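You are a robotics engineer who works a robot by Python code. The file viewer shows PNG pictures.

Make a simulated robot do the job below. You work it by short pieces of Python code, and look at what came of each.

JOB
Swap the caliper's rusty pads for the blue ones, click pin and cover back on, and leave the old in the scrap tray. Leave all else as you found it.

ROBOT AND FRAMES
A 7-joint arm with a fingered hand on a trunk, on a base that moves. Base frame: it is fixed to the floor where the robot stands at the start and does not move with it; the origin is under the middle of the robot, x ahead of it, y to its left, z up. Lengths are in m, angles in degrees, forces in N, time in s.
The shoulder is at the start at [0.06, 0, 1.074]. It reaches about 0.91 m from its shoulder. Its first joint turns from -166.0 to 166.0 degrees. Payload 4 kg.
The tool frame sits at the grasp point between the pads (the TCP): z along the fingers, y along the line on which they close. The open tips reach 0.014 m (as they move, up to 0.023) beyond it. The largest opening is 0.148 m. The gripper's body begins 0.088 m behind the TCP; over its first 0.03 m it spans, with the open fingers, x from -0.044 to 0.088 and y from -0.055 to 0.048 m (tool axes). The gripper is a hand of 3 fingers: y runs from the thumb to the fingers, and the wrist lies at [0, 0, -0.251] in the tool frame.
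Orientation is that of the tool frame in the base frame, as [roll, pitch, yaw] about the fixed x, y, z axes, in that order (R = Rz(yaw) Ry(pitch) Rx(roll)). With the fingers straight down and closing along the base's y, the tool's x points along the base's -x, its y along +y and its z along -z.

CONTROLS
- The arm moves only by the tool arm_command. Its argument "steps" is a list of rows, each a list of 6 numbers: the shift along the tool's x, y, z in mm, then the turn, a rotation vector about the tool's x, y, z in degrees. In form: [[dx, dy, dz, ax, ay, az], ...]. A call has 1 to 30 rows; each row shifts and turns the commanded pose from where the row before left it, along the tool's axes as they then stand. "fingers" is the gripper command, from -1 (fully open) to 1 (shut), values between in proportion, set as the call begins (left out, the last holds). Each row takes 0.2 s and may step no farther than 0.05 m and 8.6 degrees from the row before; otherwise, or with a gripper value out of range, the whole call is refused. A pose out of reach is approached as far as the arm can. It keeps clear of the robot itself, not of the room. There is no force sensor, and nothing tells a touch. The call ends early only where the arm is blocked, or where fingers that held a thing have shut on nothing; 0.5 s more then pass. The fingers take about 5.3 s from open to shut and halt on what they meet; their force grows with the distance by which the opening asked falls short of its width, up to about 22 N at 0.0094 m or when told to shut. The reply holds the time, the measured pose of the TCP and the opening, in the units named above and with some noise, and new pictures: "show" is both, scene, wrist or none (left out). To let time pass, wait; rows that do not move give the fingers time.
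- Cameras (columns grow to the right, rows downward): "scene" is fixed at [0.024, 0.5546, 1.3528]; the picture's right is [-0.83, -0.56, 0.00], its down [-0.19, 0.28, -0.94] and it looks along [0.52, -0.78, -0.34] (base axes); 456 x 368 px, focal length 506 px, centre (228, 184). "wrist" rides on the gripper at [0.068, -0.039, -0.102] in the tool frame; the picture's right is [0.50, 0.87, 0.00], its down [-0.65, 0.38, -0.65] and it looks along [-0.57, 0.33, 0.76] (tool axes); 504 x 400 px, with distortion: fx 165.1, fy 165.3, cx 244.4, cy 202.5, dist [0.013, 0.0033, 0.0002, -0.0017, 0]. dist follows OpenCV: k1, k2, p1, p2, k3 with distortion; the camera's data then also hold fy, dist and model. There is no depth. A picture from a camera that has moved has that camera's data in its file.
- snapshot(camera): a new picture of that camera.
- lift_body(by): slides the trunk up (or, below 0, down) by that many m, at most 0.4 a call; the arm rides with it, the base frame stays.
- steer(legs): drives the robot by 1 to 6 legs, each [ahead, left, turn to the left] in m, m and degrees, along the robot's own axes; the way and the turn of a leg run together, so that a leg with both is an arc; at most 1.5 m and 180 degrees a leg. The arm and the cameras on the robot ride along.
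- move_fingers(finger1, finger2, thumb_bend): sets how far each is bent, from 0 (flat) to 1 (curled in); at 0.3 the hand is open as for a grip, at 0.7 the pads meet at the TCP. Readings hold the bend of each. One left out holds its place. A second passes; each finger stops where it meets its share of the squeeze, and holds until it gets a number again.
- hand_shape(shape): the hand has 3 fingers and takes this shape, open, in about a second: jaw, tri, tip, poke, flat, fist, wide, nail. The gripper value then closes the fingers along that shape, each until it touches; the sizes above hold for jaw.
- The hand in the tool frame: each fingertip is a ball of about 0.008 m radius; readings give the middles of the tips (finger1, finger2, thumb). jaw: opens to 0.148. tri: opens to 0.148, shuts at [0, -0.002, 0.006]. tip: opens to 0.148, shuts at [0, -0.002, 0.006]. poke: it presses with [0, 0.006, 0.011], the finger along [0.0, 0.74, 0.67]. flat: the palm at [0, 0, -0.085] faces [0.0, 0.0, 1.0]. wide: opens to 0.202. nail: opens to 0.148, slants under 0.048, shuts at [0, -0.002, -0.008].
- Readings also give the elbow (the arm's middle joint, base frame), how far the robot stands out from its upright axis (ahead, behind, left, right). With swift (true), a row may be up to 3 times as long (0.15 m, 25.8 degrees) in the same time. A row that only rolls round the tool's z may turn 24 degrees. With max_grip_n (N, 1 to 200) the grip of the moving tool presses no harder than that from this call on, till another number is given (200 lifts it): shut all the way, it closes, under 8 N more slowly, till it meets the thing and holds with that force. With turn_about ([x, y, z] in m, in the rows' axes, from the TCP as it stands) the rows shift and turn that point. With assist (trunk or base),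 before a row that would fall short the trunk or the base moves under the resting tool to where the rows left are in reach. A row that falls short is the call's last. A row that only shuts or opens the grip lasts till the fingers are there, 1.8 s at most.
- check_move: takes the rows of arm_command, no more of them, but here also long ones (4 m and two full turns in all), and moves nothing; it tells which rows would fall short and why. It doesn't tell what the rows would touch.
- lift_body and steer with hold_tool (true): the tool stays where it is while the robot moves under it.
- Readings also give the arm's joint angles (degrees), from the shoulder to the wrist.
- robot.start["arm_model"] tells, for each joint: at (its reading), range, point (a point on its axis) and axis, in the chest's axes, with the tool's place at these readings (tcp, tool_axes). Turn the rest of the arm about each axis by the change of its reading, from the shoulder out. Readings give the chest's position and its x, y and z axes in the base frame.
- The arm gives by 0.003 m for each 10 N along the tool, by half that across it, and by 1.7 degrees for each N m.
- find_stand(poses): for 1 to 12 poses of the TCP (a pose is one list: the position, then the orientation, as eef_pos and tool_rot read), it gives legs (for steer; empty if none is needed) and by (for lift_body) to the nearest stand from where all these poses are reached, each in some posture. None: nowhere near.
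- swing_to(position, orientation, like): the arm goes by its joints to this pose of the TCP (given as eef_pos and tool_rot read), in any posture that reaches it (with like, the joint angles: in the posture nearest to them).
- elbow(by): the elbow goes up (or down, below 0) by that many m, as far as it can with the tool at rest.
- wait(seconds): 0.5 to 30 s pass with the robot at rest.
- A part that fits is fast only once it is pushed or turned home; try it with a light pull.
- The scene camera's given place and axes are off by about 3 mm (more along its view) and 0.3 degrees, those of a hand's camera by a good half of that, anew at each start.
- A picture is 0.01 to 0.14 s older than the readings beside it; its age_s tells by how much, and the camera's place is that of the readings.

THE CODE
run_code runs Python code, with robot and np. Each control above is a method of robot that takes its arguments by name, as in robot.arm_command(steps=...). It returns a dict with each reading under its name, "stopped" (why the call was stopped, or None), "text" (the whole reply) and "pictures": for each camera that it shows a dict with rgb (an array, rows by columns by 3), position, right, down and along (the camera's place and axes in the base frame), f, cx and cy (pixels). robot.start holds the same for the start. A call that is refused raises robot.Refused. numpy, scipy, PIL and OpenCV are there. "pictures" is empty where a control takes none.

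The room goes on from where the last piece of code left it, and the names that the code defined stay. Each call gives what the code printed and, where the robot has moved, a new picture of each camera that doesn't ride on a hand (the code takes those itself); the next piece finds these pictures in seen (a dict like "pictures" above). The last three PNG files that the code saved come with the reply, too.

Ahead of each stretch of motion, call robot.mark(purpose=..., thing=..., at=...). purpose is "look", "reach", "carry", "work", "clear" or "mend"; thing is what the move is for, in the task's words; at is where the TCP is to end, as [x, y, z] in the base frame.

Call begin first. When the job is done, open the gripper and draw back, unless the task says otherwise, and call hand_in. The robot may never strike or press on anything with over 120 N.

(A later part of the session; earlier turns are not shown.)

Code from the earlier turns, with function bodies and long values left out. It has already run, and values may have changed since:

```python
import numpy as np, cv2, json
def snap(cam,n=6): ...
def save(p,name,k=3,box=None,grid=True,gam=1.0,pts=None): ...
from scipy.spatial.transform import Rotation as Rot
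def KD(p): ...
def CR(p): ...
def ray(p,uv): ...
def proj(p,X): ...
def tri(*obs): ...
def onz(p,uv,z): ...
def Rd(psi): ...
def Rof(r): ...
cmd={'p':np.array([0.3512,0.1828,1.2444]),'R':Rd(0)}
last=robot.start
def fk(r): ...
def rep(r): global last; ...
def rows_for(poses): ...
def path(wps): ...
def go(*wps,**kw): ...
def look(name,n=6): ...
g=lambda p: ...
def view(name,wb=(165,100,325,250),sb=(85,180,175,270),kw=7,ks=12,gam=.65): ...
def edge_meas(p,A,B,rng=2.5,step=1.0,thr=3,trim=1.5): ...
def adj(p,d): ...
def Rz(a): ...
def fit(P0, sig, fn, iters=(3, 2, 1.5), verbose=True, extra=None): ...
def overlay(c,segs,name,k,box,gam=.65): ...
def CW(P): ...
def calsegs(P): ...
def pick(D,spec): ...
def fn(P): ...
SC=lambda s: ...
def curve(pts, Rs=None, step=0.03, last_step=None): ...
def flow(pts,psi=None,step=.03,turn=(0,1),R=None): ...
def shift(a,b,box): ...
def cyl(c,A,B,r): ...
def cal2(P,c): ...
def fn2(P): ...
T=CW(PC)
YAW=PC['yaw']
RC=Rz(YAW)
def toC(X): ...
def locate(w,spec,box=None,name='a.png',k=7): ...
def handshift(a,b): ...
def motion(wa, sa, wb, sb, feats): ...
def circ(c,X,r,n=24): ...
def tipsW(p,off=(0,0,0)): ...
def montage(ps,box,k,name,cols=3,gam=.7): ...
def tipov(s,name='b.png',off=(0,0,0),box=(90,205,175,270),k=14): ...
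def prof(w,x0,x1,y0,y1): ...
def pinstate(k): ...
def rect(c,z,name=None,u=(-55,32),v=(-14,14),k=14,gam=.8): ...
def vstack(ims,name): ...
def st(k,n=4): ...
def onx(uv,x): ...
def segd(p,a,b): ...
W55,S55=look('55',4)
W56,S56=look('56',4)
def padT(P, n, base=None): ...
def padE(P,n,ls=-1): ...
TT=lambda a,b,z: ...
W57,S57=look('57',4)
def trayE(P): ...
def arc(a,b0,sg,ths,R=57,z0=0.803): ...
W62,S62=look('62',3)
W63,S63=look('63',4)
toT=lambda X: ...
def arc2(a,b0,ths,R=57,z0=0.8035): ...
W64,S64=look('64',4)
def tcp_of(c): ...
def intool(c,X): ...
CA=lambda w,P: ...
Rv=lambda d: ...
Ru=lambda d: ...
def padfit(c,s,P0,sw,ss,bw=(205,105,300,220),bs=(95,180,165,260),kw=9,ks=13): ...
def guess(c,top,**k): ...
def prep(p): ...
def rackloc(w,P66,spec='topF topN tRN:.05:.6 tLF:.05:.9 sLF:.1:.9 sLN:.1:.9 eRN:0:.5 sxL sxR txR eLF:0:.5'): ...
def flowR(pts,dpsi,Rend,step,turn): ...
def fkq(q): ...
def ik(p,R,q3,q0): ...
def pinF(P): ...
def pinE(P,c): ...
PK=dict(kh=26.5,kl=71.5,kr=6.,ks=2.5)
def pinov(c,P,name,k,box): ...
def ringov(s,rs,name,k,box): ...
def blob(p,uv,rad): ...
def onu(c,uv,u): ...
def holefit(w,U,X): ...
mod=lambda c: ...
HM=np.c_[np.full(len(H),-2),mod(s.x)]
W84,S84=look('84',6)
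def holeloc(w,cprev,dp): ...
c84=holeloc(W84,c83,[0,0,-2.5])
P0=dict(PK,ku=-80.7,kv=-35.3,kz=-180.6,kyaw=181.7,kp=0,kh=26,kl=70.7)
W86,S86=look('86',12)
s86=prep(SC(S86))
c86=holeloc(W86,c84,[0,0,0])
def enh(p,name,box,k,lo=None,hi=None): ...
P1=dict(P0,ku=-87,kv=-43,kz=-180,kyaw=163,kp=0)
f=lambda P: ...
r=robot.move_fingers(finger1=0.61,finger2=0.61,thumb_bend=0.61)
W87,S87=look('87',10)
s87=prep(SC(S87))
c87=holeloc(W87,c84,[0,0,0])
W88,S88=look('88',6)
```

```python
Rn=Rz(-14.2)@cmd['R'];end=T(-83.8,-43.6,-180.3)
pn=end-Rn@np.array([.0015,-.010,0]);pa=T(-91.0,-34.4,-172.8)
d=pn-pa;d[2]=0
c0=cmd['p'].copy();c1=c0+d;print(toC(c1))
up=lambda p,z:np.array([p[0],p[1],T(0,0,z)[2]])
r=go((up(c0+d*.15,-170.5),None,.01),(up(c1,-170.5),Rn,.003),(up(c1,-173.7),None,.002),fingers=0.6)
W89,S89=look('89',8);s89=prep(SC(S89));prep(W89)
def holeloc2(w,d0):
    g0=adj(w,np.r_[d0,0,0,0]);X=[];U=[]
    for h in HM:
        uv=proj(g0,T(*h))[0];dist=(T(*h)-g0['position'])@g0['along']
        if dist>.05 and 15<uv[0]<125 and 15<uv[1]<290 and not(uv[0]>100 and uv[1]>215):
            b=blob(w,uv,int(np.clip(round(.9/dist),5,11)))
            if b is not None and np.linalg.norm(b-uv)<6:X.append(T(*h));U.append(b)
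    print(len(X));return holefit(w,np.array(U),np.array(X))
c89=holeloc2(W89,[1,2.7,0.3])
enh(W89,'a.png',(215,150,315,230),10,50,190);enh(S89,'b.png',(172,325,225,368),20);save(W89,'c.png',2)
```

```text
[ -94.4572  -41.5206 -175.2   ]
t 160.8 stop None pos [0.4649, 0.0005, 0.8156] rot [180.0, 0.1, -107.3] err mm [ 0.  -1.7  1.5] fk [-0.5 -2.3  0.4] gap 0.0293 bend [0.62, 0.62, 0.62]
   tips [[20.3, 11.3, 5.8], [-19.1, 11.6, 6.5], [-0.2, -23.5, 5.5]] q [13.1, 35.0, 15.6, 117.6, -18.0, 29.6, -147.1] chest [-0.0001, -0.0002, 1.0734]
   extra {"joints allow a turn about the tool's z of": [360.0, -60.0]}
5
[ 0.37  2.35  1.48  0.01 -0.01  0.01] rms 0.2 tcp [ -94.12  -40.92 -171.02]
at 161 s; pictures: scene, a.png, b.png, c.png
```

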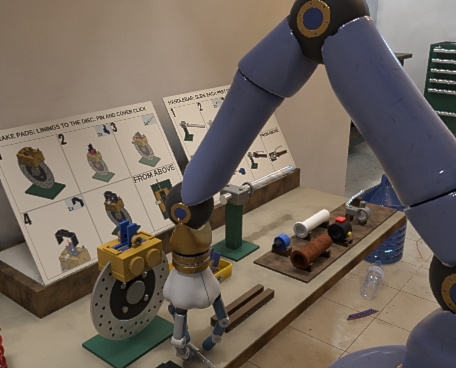

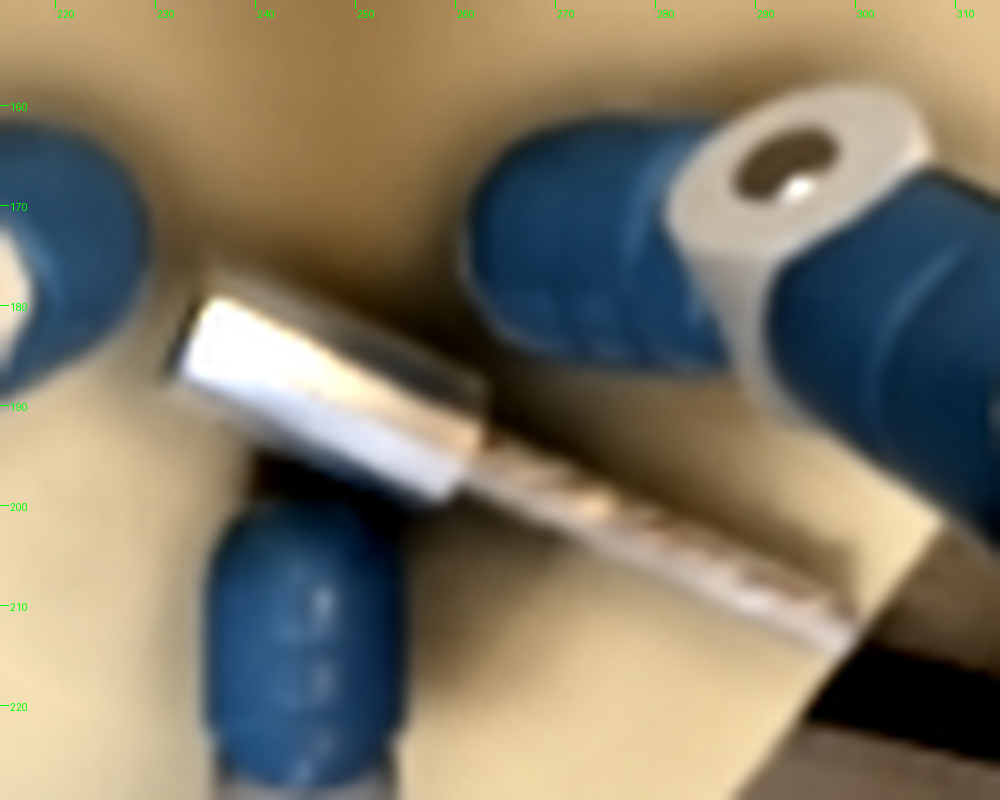

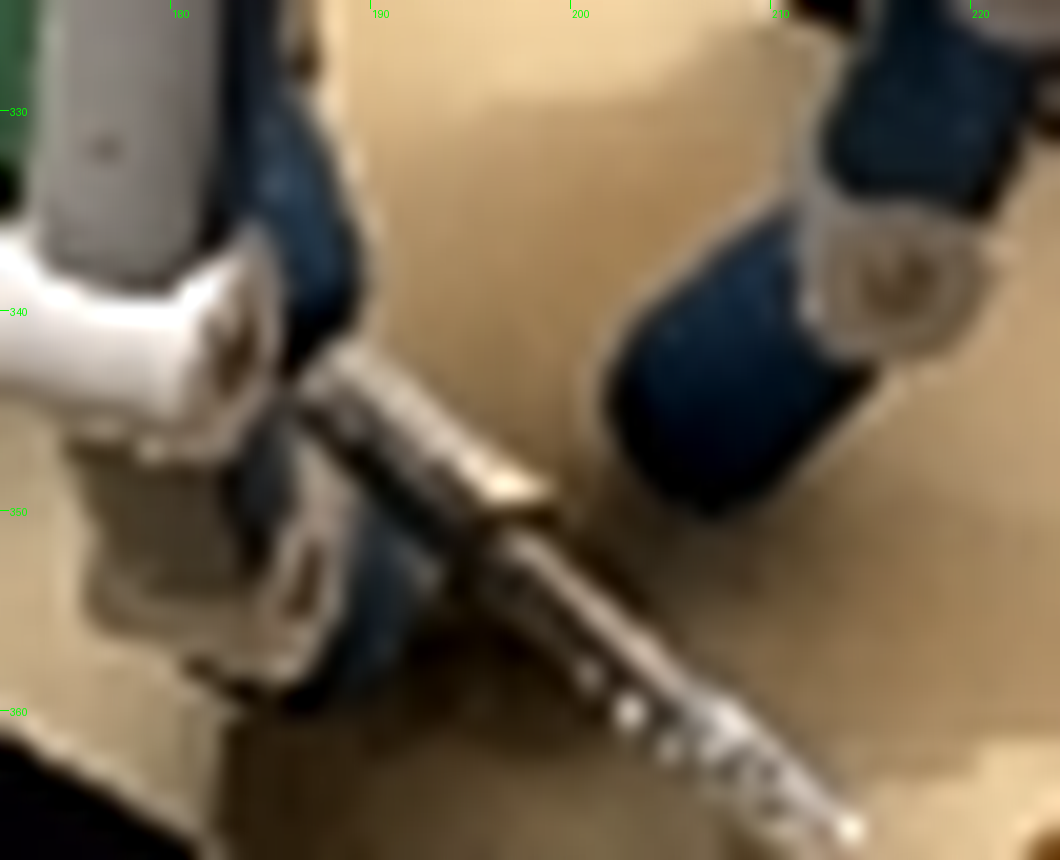

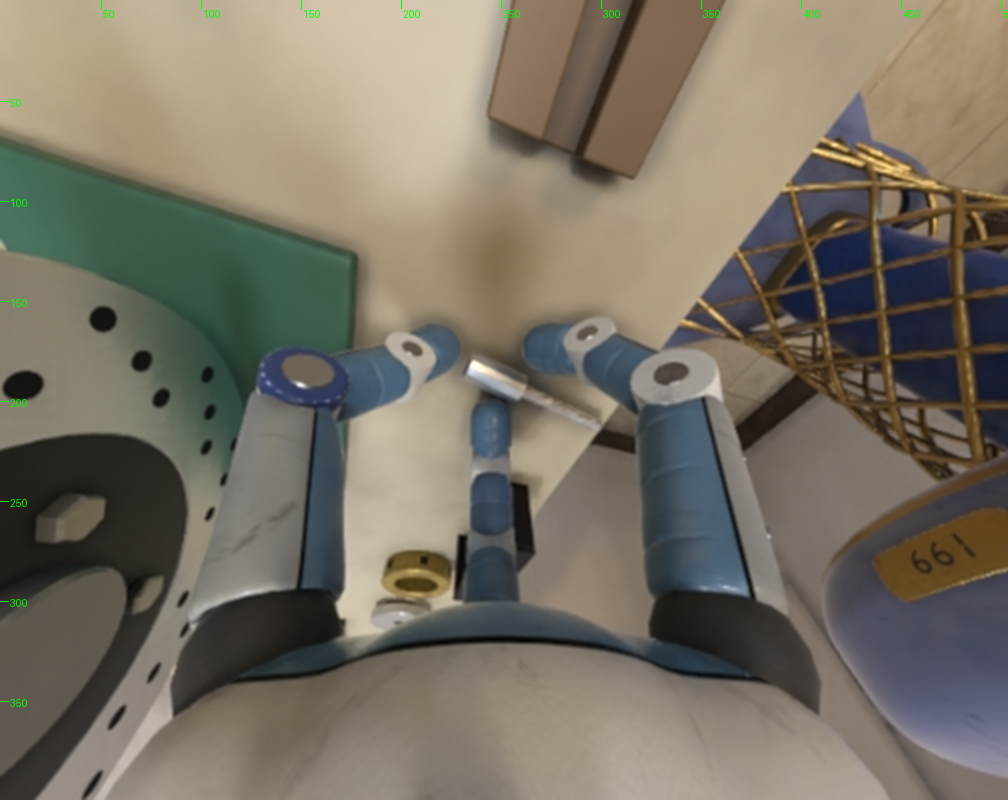

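```python
for a in((234,181.5),(261,194),(299.5,212.5)):
    X=onz(c89,a,0.8075);print(toC(X).round(1),intool(c89,X))
p=cmd['p']+cmd['R']@np.array([-.0008,-.0004,0.0011])
r=go((p,None,.002),fingers=0.73)
W90,S90=look('90',6);s90=prep(SC(S90));prep(W90)
c90=holeloc2(W90,[1,2.7,0.3])
montage([W89,W90],(205,150,310,235),5,'a.png',cols=2);montage([S89,S90],(165,315,225,368),9,'b.png',cols=2)
```

```text
[ -85.1  -42.2 -180.3] [-0.62 -9.06  9.34]
[-110.5  -37.  -180.3] [-0.33 16.88  9.3 ]
[-153.3  -27.7 -180.3] [-0.51 60.62  9.23]
t 161.4 stop None pos [0.4642, 0.0019, 0.8141] rot [-179.8, 0.1, -107.2] err mm [-1.3 -0.9  1.1] fk [ 0.7 -1.8  1. ] gap 0.0244 bend [0.64, 0.65, 0.63]
   tips [[15.9, 8.8, 5.1], [-16.9, 9.9, 5.1], [-0.8, -19.0, 4.9]] q [12.7, 35.1, 15.4, 117.5, -18.2, 29.3, -146.8] chest [-0.0001, -0.0002, 1.0734]
   extra {"joints allow a turn about the tool's z of": [360.0, -60.0]}
5
[ 0.97  2.36  1.56  0.01 -0.02  0.01] rms 0.25 tcp [ -93.19  -39.86 -172.41]
at 161 s; pictures: scene, a.png, b.png
```

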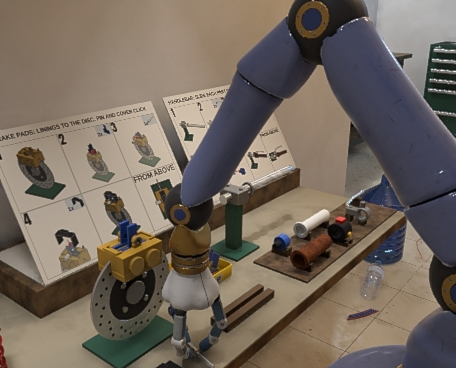

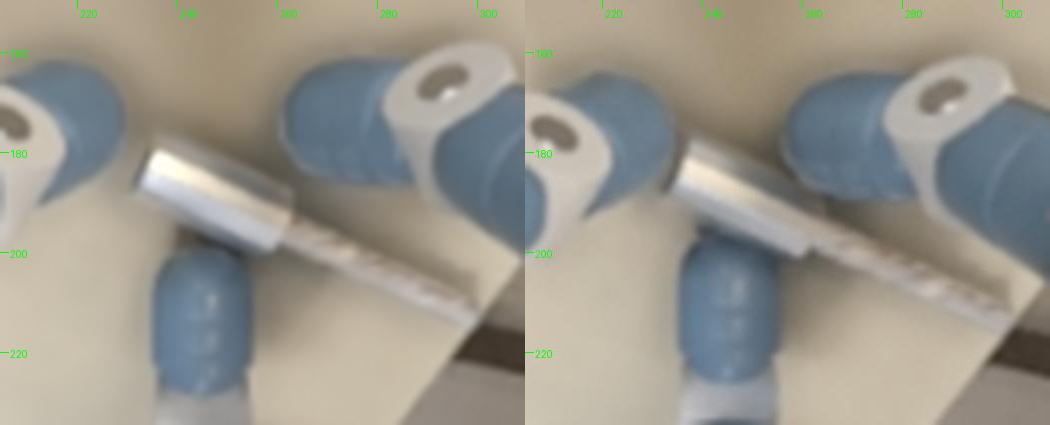

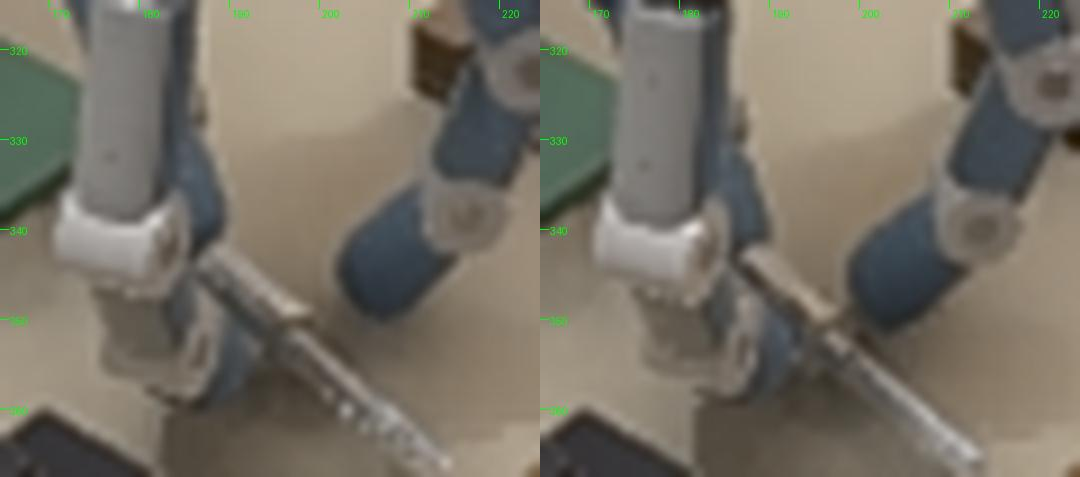

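```python
r=robot.move_fingers(finger1=0.672,finger2=0.672); rep(r)
W91,S91=look('91',6);s91=prep(SC(S91));prep(W91)
montage([W90,W91],(205,150,310,235),5,'a.png',cols=2);montage([S90,S91],(165,315,225,368),9,'b.png',cols=2)
```

```text
t 162.4 stop None pos [0.4642, 0.0017, 0.8146] rot [-180.0, 0.3, -107.2] err mm [-1.3 -1.1  1.6] fk [ 0.2 -1.8  1.1] gap 0.0092 bend [0.67, 0.67, 0.65]
   tips [[12.7, 7.5, 5.7], [-12.7, 7.5, 5.5], [-0.1, -13.8, 3.5]] q [12.9, 35.2, 15.6, 117.3, -18.1, 29.7, -147.0] chest [-0.0003, -0.0002, 1.0734]
at 162 s; pictures: scene, a.png, b.png
```

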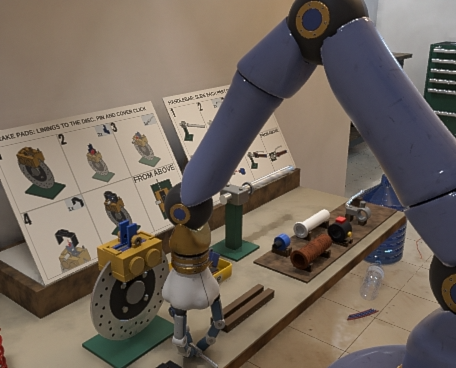

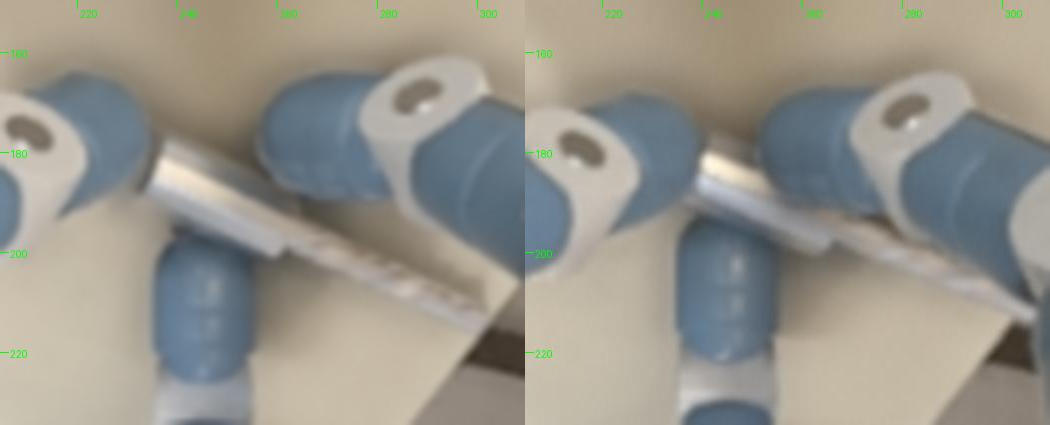

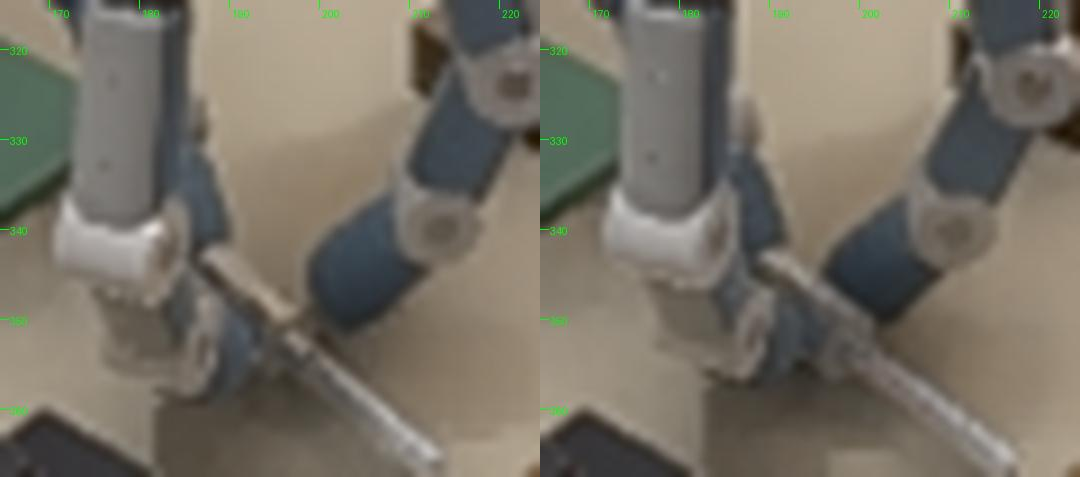

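```python
r=robot.move_fingers(finger1=0.76,finger2=0.76); rep(r)
W92,S92=look('92',6);s92=prep(SC(S92));prep(W92)
tp=np.array(r['fingertips'])*1e3
ok=abs(tp[0,0]+tp[1,0])<4 and tp[0,0]-tp[1,0]>21
if ok:
    robot.mark(purpose='carry',thing='pin to the caliper',at=list(map(float,T(-95,0,19))))
    r=go((cmd['p']+[0,0,.016],None,.006))
W93,S93=look('93',8);s93=prep(SC(S93));prep(W93)
montage([W91,W92,W93],(205,150,320,235),4,'a.png',cols=2);montage([S91,S92,S93],(165,310,225,368),8,'b.png',cols=2)
```

```text
t 163.3 stop None pos [0.464, 0.0018, 0.8142] rot [-180.0, 0.3, -107.2] err mm [-1.5 -1.   1.2] fk [-0.3 -1.6  0.8] gap 0.0083 bend [0.67, 0.68, 0.65]
   tips [[12.1, 5.9, 4.7], [-12.0, 5.7, 5.2], [-0.1, -13.8, 3.5]] q [12.9, 35.2, 15.6, 117.4, -18.1, 29.6, -147.0] chest [-0.0003, -0.0002, 1.0734]
t 164.4 stop None pos [0.4656, 0.001, 0.8292] rot [-180.0, 0.3, -107.2] err mm [ 0.1 -1.8  0.2] fk [-0.2 -2.3 -0.2] gap 0.007 bend [0.67, 0.68, 0.65]
   tips [[12.1, 5.9, 4.7], [-12.0, 5.7, 5.2], [-0.1, -13.3, 2.5]] q [13.9, 33.1, 16.7, 117.5, -17.3, 31.6, -147.7] chest [0.0, -0.0001, 1.0734]
   extra {"joints allow a turn about the tool's z of": [360.0, -60.0]}
at 164 s; pictures: scene, a.png, b.png
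```

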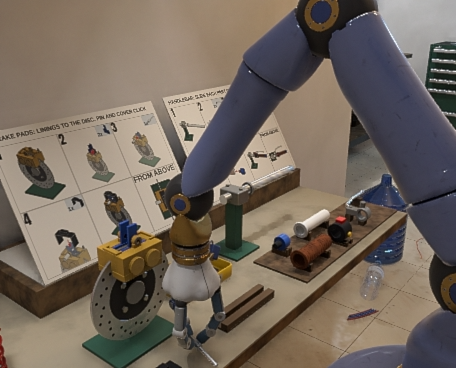

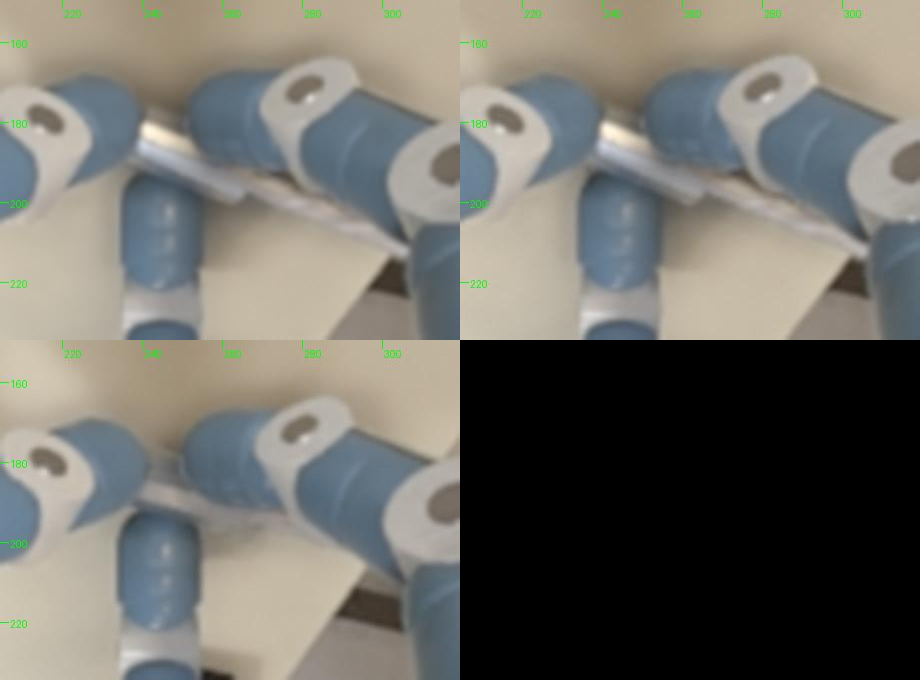

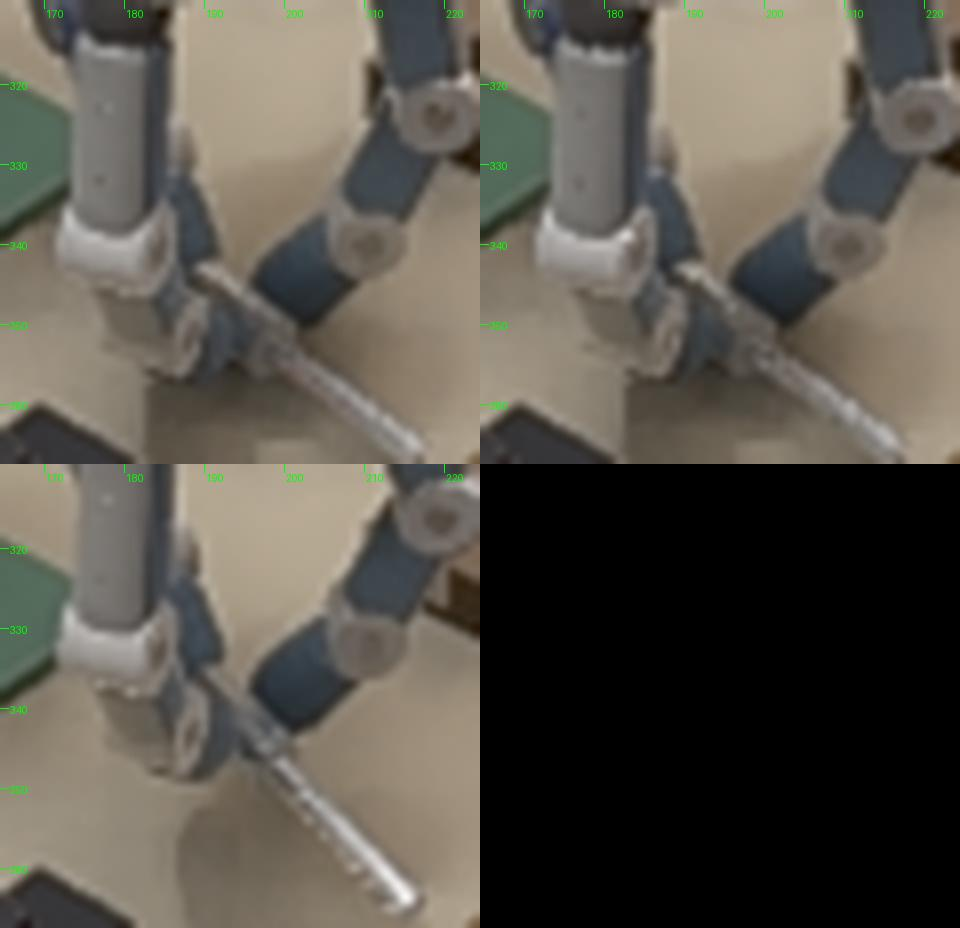

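```python
W94,S94=look('94',14);s94=prep(SC(S94));prep(W94)
c94=holeloc2(W94,[1,2.7,0.8])
def pinTool(c,Q):
    # Q: hx,hy,hz end-face centre in the tool frame; ha yaw toward +x; hb pitch toward +z (down)
    p,R=tcp_of(c);a,b=np.radians([Q['ha'],Q['hb']]);d=R@np.array([np.sin(a)*np.cos(b),np.cos(a)*np.cos(b),np.sin(b)]);o=toC(p+R@np.array([Q['hx'],Q['hy'],Q['hz']])*1e-3);d=RC.T@d
    return dict(Q,ku=o[0],kv=o[1],kz=o[2],kyaw=np.degrees(np.arctan2(d[1],d[0])),kp=np.degrees(np.arcsin(d[2])))
PK.update(kh=26,kl=70.7)
Q0=dict(PK,hx=1,hy=-5,hz=6,ha=0,hb=12)
qw=enh(W94,'a.png',(225,160,315,225),12);qs=enh(S94,'b.png',(175,320,225,368),20)
pinov(dict(c94,rgb=qw['rgb']),pinTool(c94,Q0),'c.png',12,(225,160,315,225));pinov(dict(s94,rgb=qs['rgb']),pinTool(c94,Q0),'b.png',20,(175,320,225,368))
```

```text
7
[ 0.4   1.86  1.12 -0.   -0.01  0.02] rms 0.2 tcp [ -93.32  -40.77 -157.73]
at 164 s; pictures: a.png, c.png, b.png
```

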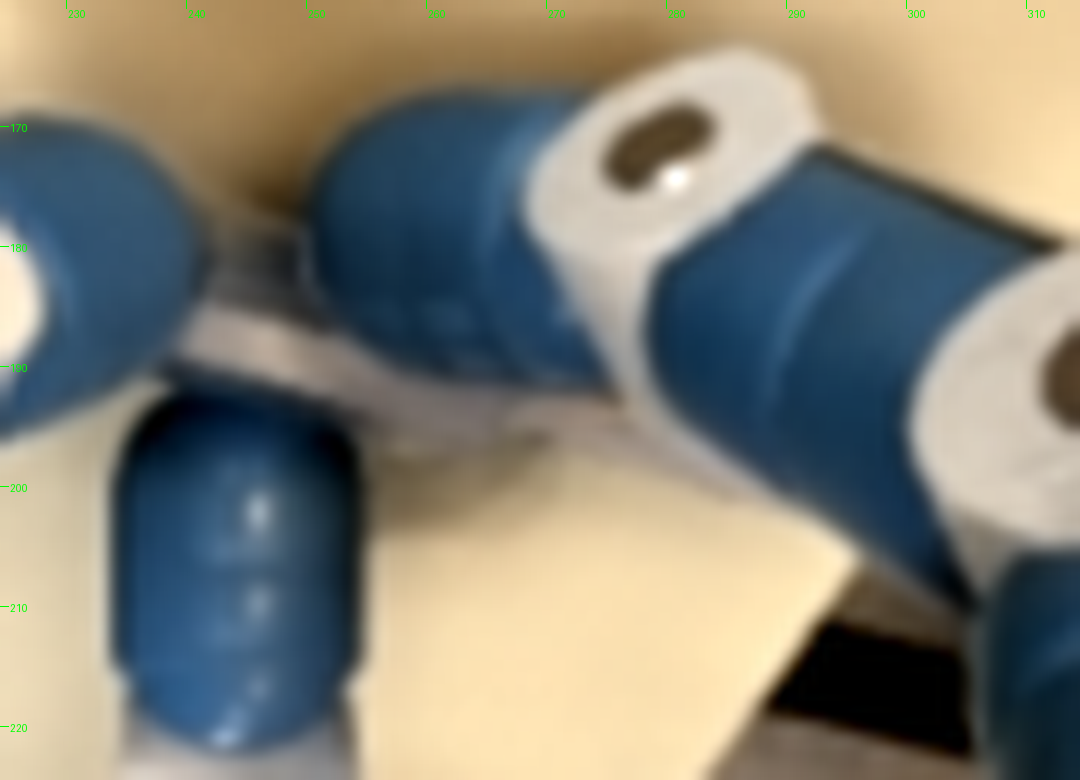

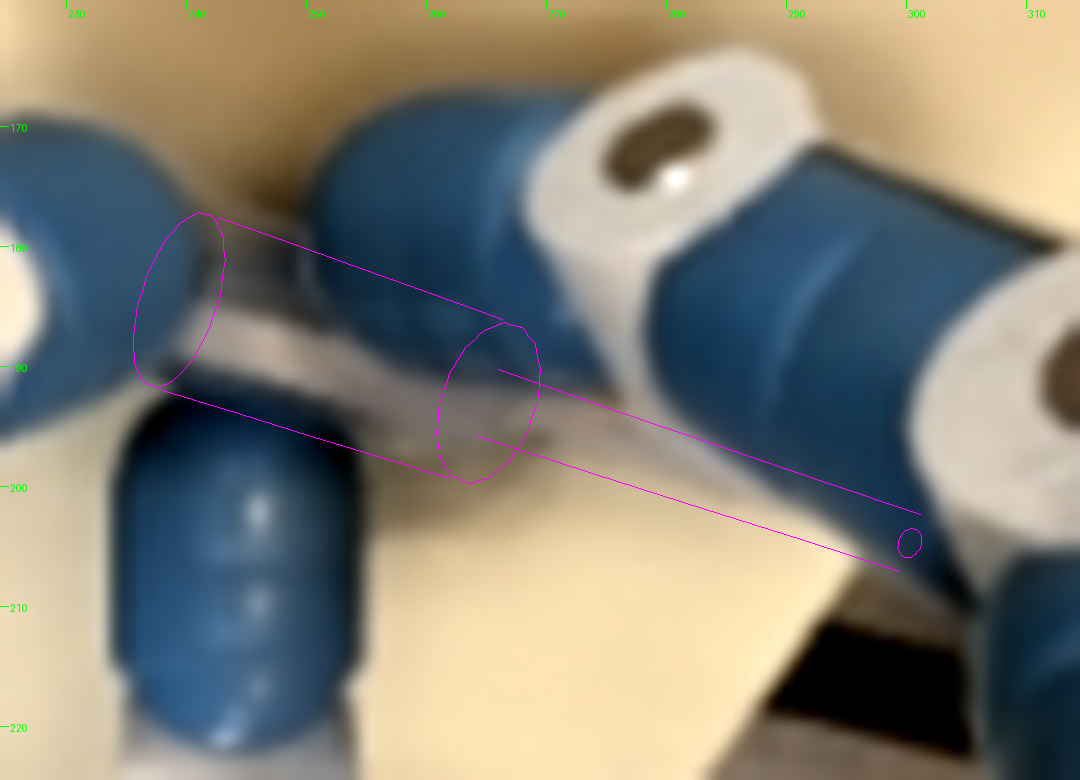

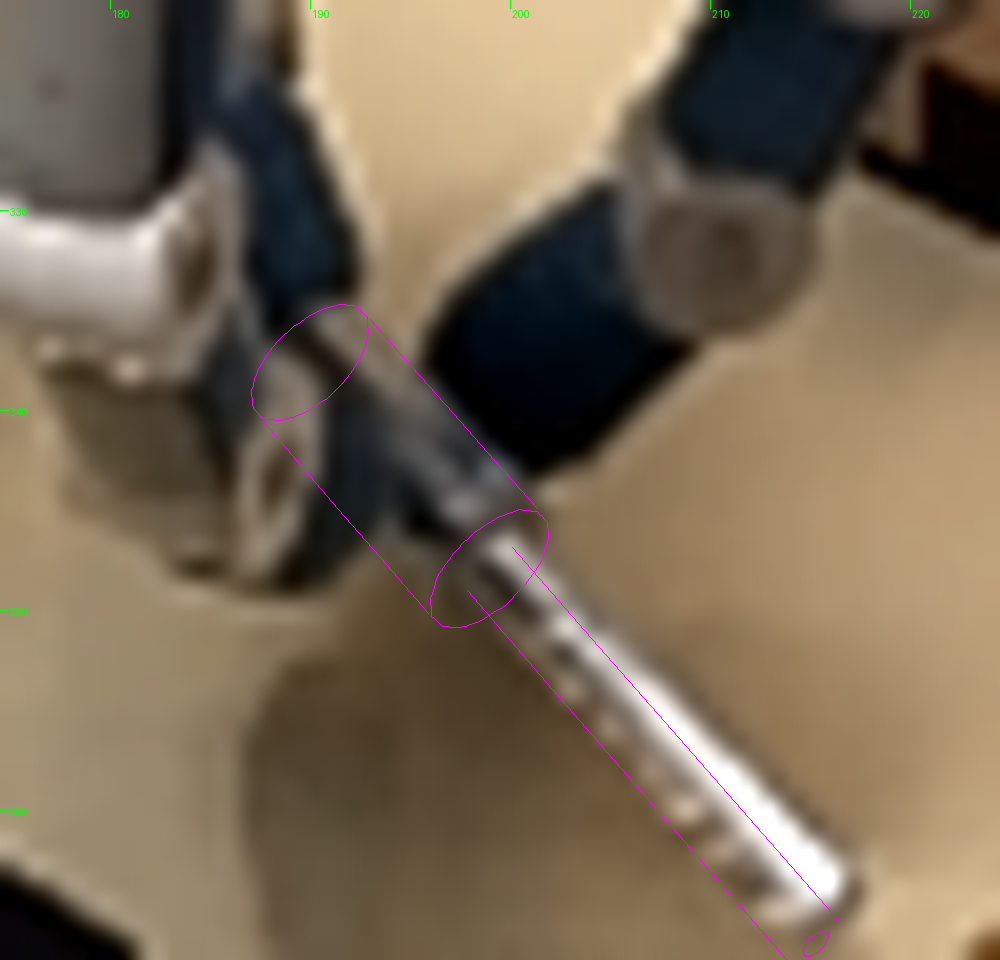

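```python
def Rpin(psi,b,a=0):  # hand orientation that makes a pin with in-hand pitch b, yaw a level at azimuth psi+90
    return Rd(psi+YAW)@Rot.from_euler('x',-b,degrees=True).as_matrix()@Rot.from_euler('z',a,degrees=True).as_matrix()
print(RC.T@Rpin(-90,10,2)@np.array([np.sin(np.radians(2))*np.cos(np.radians(10)),np.cos(np.radians(2))*np.cos(np.radians(10)),np.sin(np.radians(10))]))
tgt=T(-116,-6,18)
w=flowR([T(-106,-42,-130),T(-121,-38,-80),T(-124,-22,-20),tgt],-122.8,Rpin(-45,9.5),.02,(.3,1))
r=go(*w)
W95,S95=look('95',12);s95=prep(SC(S95));prep(W95)
save(W95,'c.png',2);save(S95,'b.png',12,box=(120,215,210,295),gam=.8);enh(W95,'a.png',(225,160,315,225),12);
```

```text
[ 1.  0. -0.]
t 168.4 stop None pos [0.4465, 0.0379, 1.0074] rot [170.3, 0.0, 129.8] err mm [-0.1 -1.6  1.6] fk [ 0.1 -1.1  0.2] gap 0.001 bend [0.71, 0.71, 0.66]
   tips [[6.6, 4.1, 2.5], [-7.6, 4.5, 2.7], [-0.1, -10.3, 2.0]] q [6.2, 5.3, 8.5, 119.1, 6.9, 48.2, -41.9] chest [-0.0002, -0.0002, 1.0734]
   extra {"joints allow a turn about the tool's z of": [210.0, -130.0]}
at 168 s; pictures: scene, c.png, b.png, a.png
```

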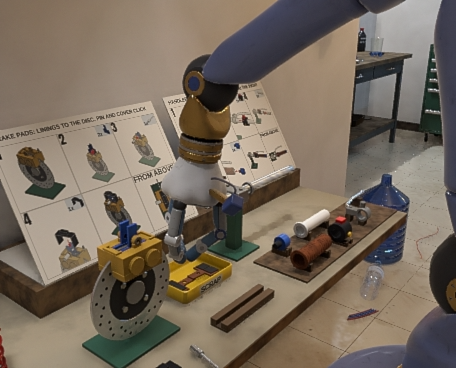

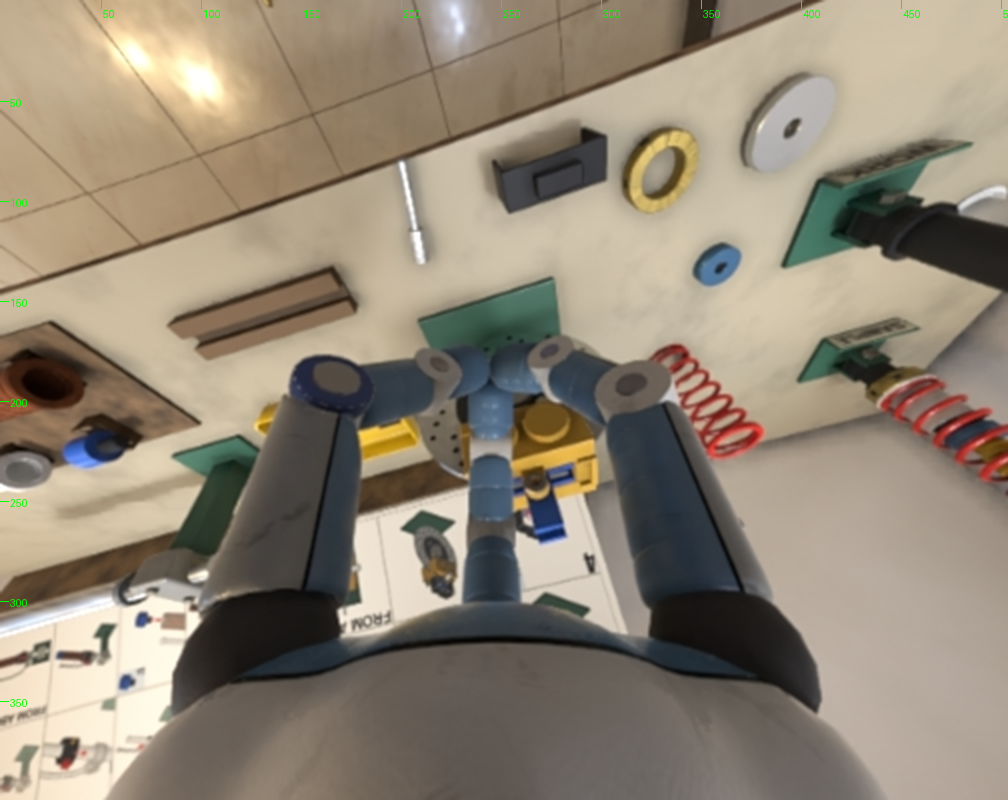

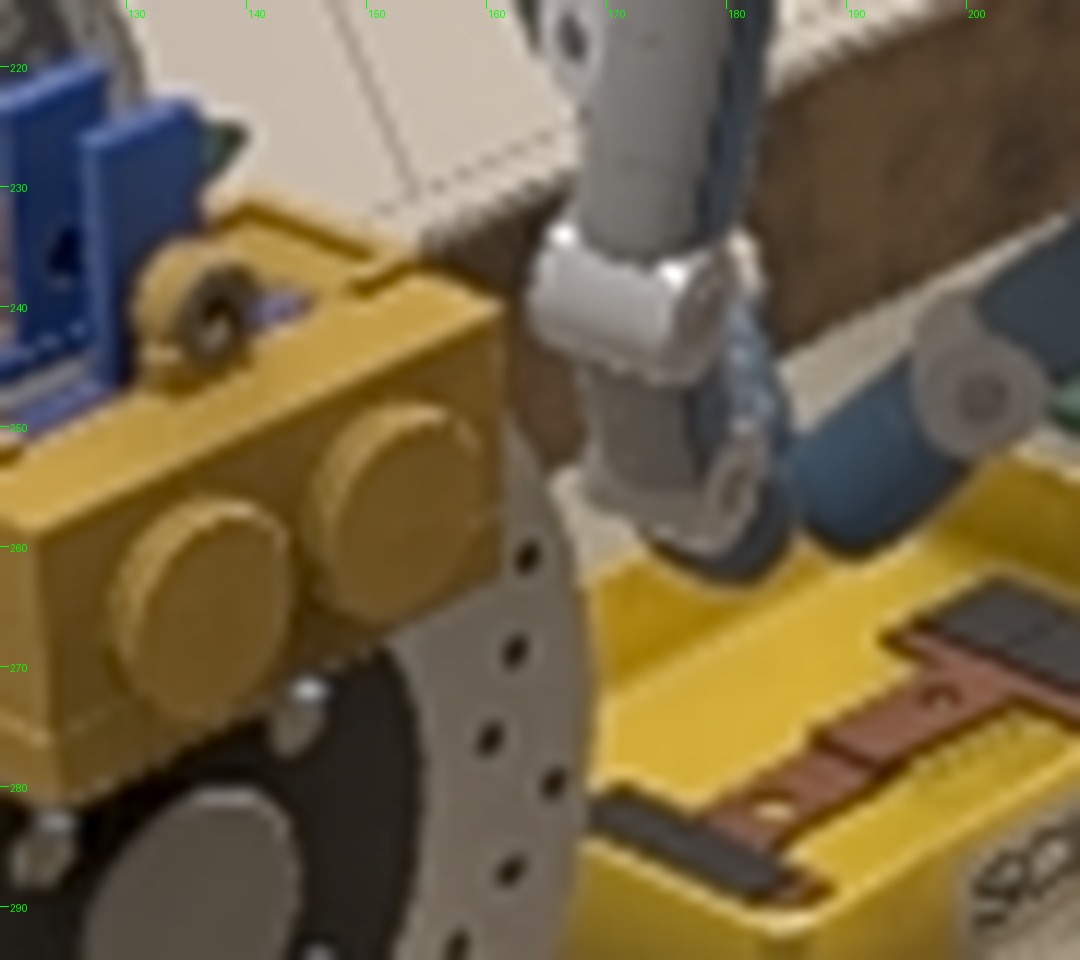

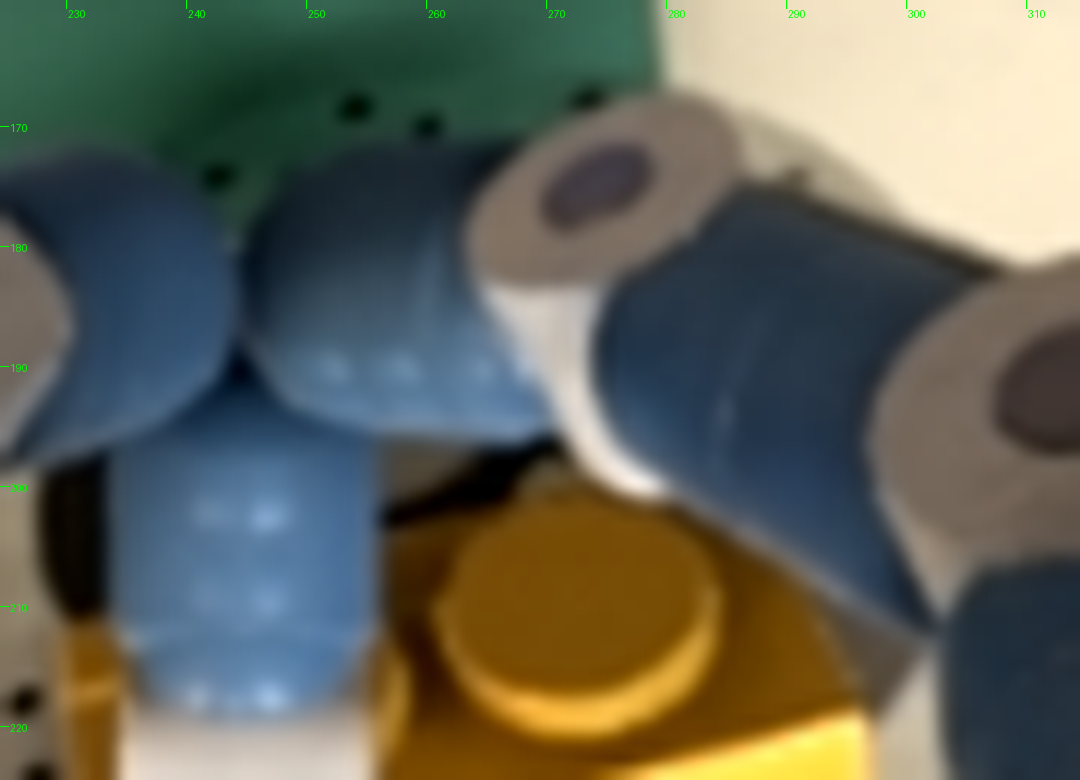

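```python
montage([W62,W63,W64,W55,W56,W57],(228,160,278,212),7,'a.png',cols=3)
montage([W92,W93,W94],(222,162,282,212),8,'b.png',cols=2)
c95=locate(W95,'gN gL:0:.3 gR:0:.2 bN:0:.45 bNL bL')
save(S95,'c.png',14,box=(170,330,240,368))
for a in((210.5,131.5),(208,115),(201,80.5)):
    X=onz(c95,a,0.8075);print(toC(X).round(1),X.round(4))
for a in((150,96.5),(250,62.5),(50,129)): print('edge',toC(onz(c95,a,0.801)).round(1))
```

```text
c0=1.59(0.62) c1=-0.15(0.43) c2=-0.37(0.34) c3=0.06(0.07) c4=-0.23(0.09) c5=-0.05(0.11)
rms px [0.21]
tcp in caliper [-114.63   -6.48   19.04] cmd [-116.   -6.   18.] rot err [ 0.21 -0.38 -0.04]
[ -89.2  -43.2 -180.3] [ 0.4699 -0.      0.8075]
[-114.8  -36.6 -180.3] [0.4451 0.0089 0.8075]
[-158.9  -27.6 -180.3] [0.4019 0.0218 0.8075]
edge [-160.2 -107.  -186.8]
edge [-158.    45.6 -186.8]
edge [-161.8 -269.2 -186.8]
at 168 s; pictures: a.png, b.png, c.png
```

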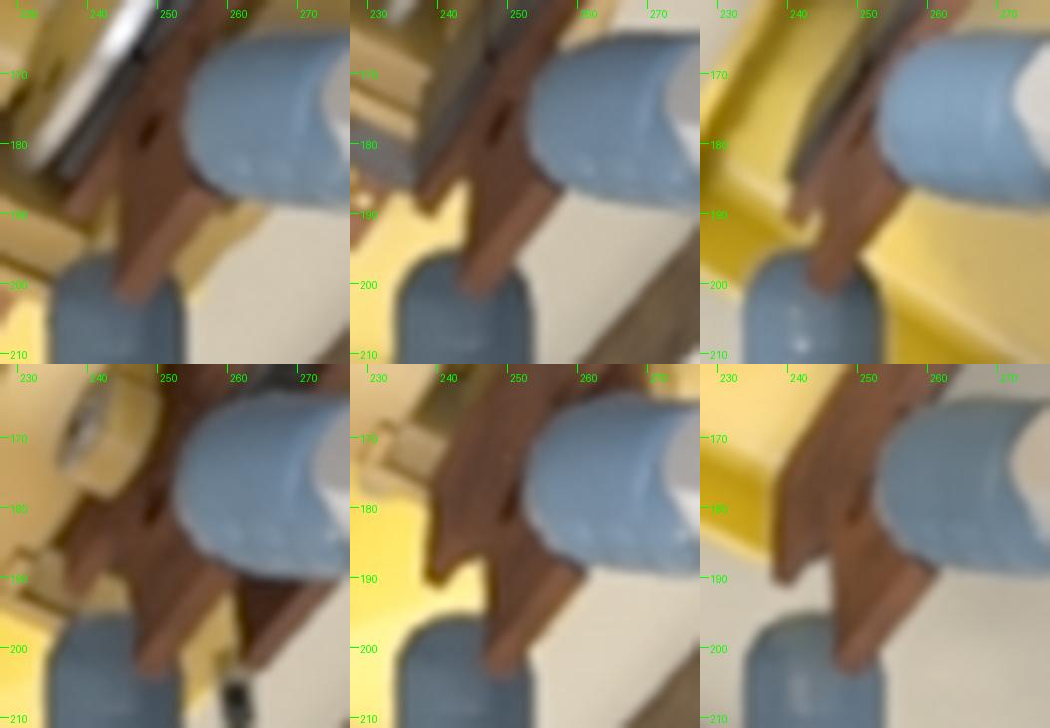

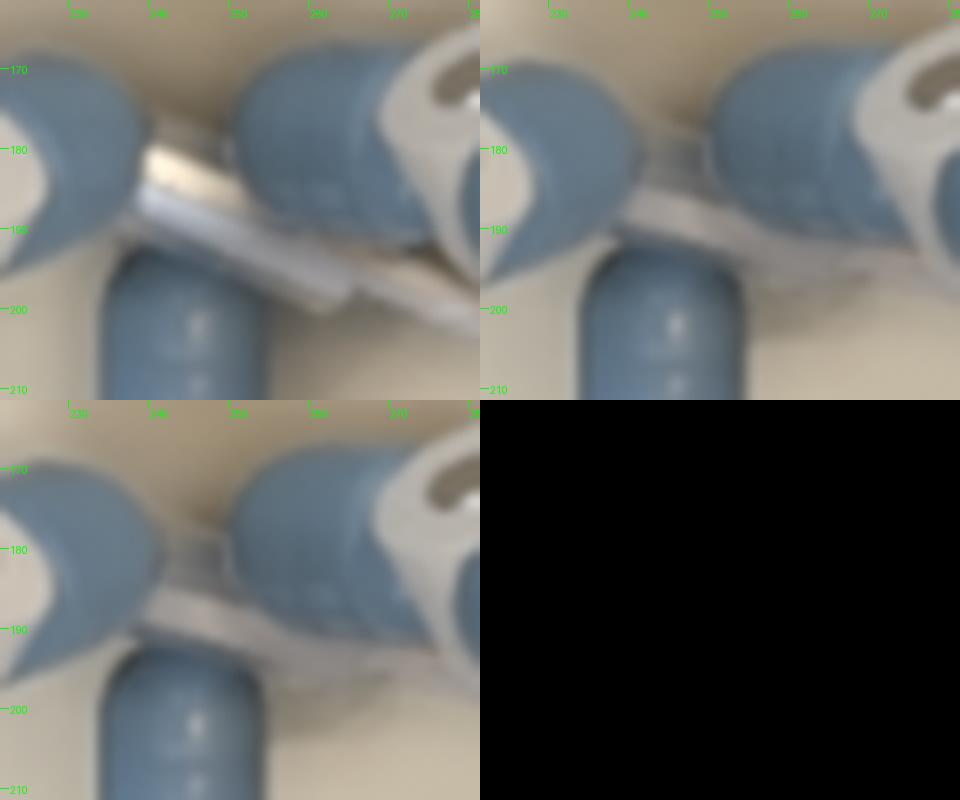

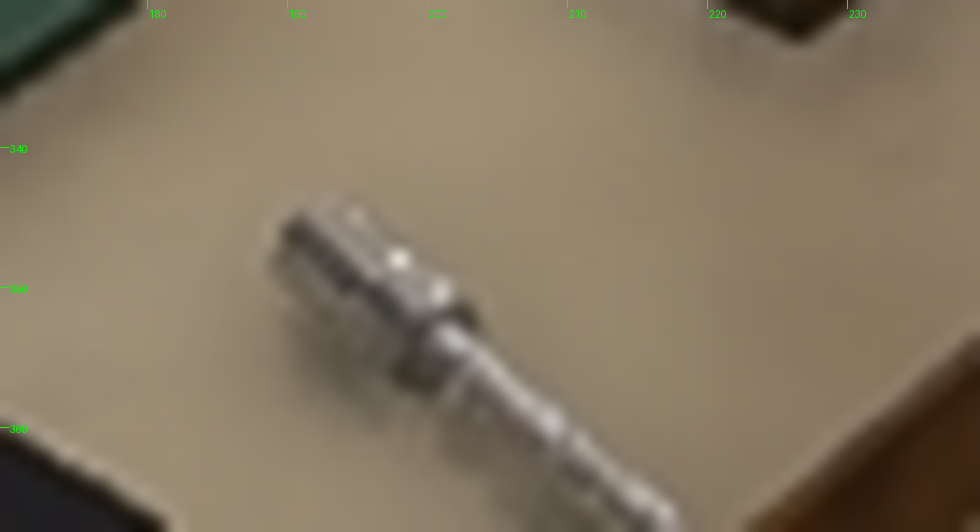

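```python
robot.mark(purpose='mend',thing='pin (pick it up again with the nails)',at=list(map(float,T(-101,-35.7,-174))))
r=go(*flow([T(-118,-22,-40),T(-114,-34,-95)],R=Rd(-12.5+YAW),step=.03))
r=robot.hand_shape(shape='nail');rep(r)
r=go((T(-106,-35,-125),None,.003),(T(-101.5,-35.6,-145),None,.002),fingers=0.75,max_grip_n=5)
W96,S96=look('96',10);s96=prep(SC(S96));prep(W96)
save(W96,'a.png',2);save(S96,'b.png',11,box=(150,285,250,368),gam=.8);save(W96,'c.png',8,box=(180,120,315,240),gam=.8)
```

```text
t 169.9 stop None pos [0.4462, 0.0101, 0.8935] rot [-179.8, 0.0, 162.5] err mm [ 0.1 -1.3  0.7] fk [ 0.2 -1.5  0.8] gap 0.001 bend [0.71, 0.71, 0.66]
   tips [[6.6, 4.1, 2.5], [-7.6, 4.5, 2.7], [-0.1, -10.3, 2.0]] q [6.7, 21.5, 9.5, 120.1, -5.6, 38.8, -65.9] chest [-0.0002, -0.0, 1.0734]
   extra {"joints allow a turn about the tool's z of": [300.0, -160.0]}
t 170.8 stop None pos [0.4463, 0.01, 0.8939] rot [-180.0, 0.1, 162.4] err mm [ 0.2 -1.4  1.1] fk [ 0.6 -2.   1.4] gap 0.1403 bend [0.31, 0.32, 0.32]
   tips [[69.1, 40.0, 6.8], [-67.2, 38.9, 7.8], [0.0, -80.4, 7.1]] q [6.6, 21.4, 9.4, 120.1, -5.7, 38.8, -65.7] chest [-0.0001, -0.0001, 1.0734]
t 175.8 stop None pos [0.4571, 0.0072, 0.8436] rot [-180.0, 0.1, 162.3] err mm [-1.3 -1.5  0.8] fk [-1.1 -1.3 -0. ] gap 0.018 bend [0.71, 0.71, 0.59]
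   tips [[14.5, 8.9, -7.3], [-15.2, 8.8, -8.2], [0.0, -17.6, -7.8]] q [5.7, 29.5, 8.1, 119.0, -7.7, 32.0, -64.5] chest [-0.0001, -0.0001, 1.0734]
   extra {"joints allow a turn about the tool's z of": [300.0, -160.0]}
at 176 s; pictures: scene, a.png, b.png, c.png
```

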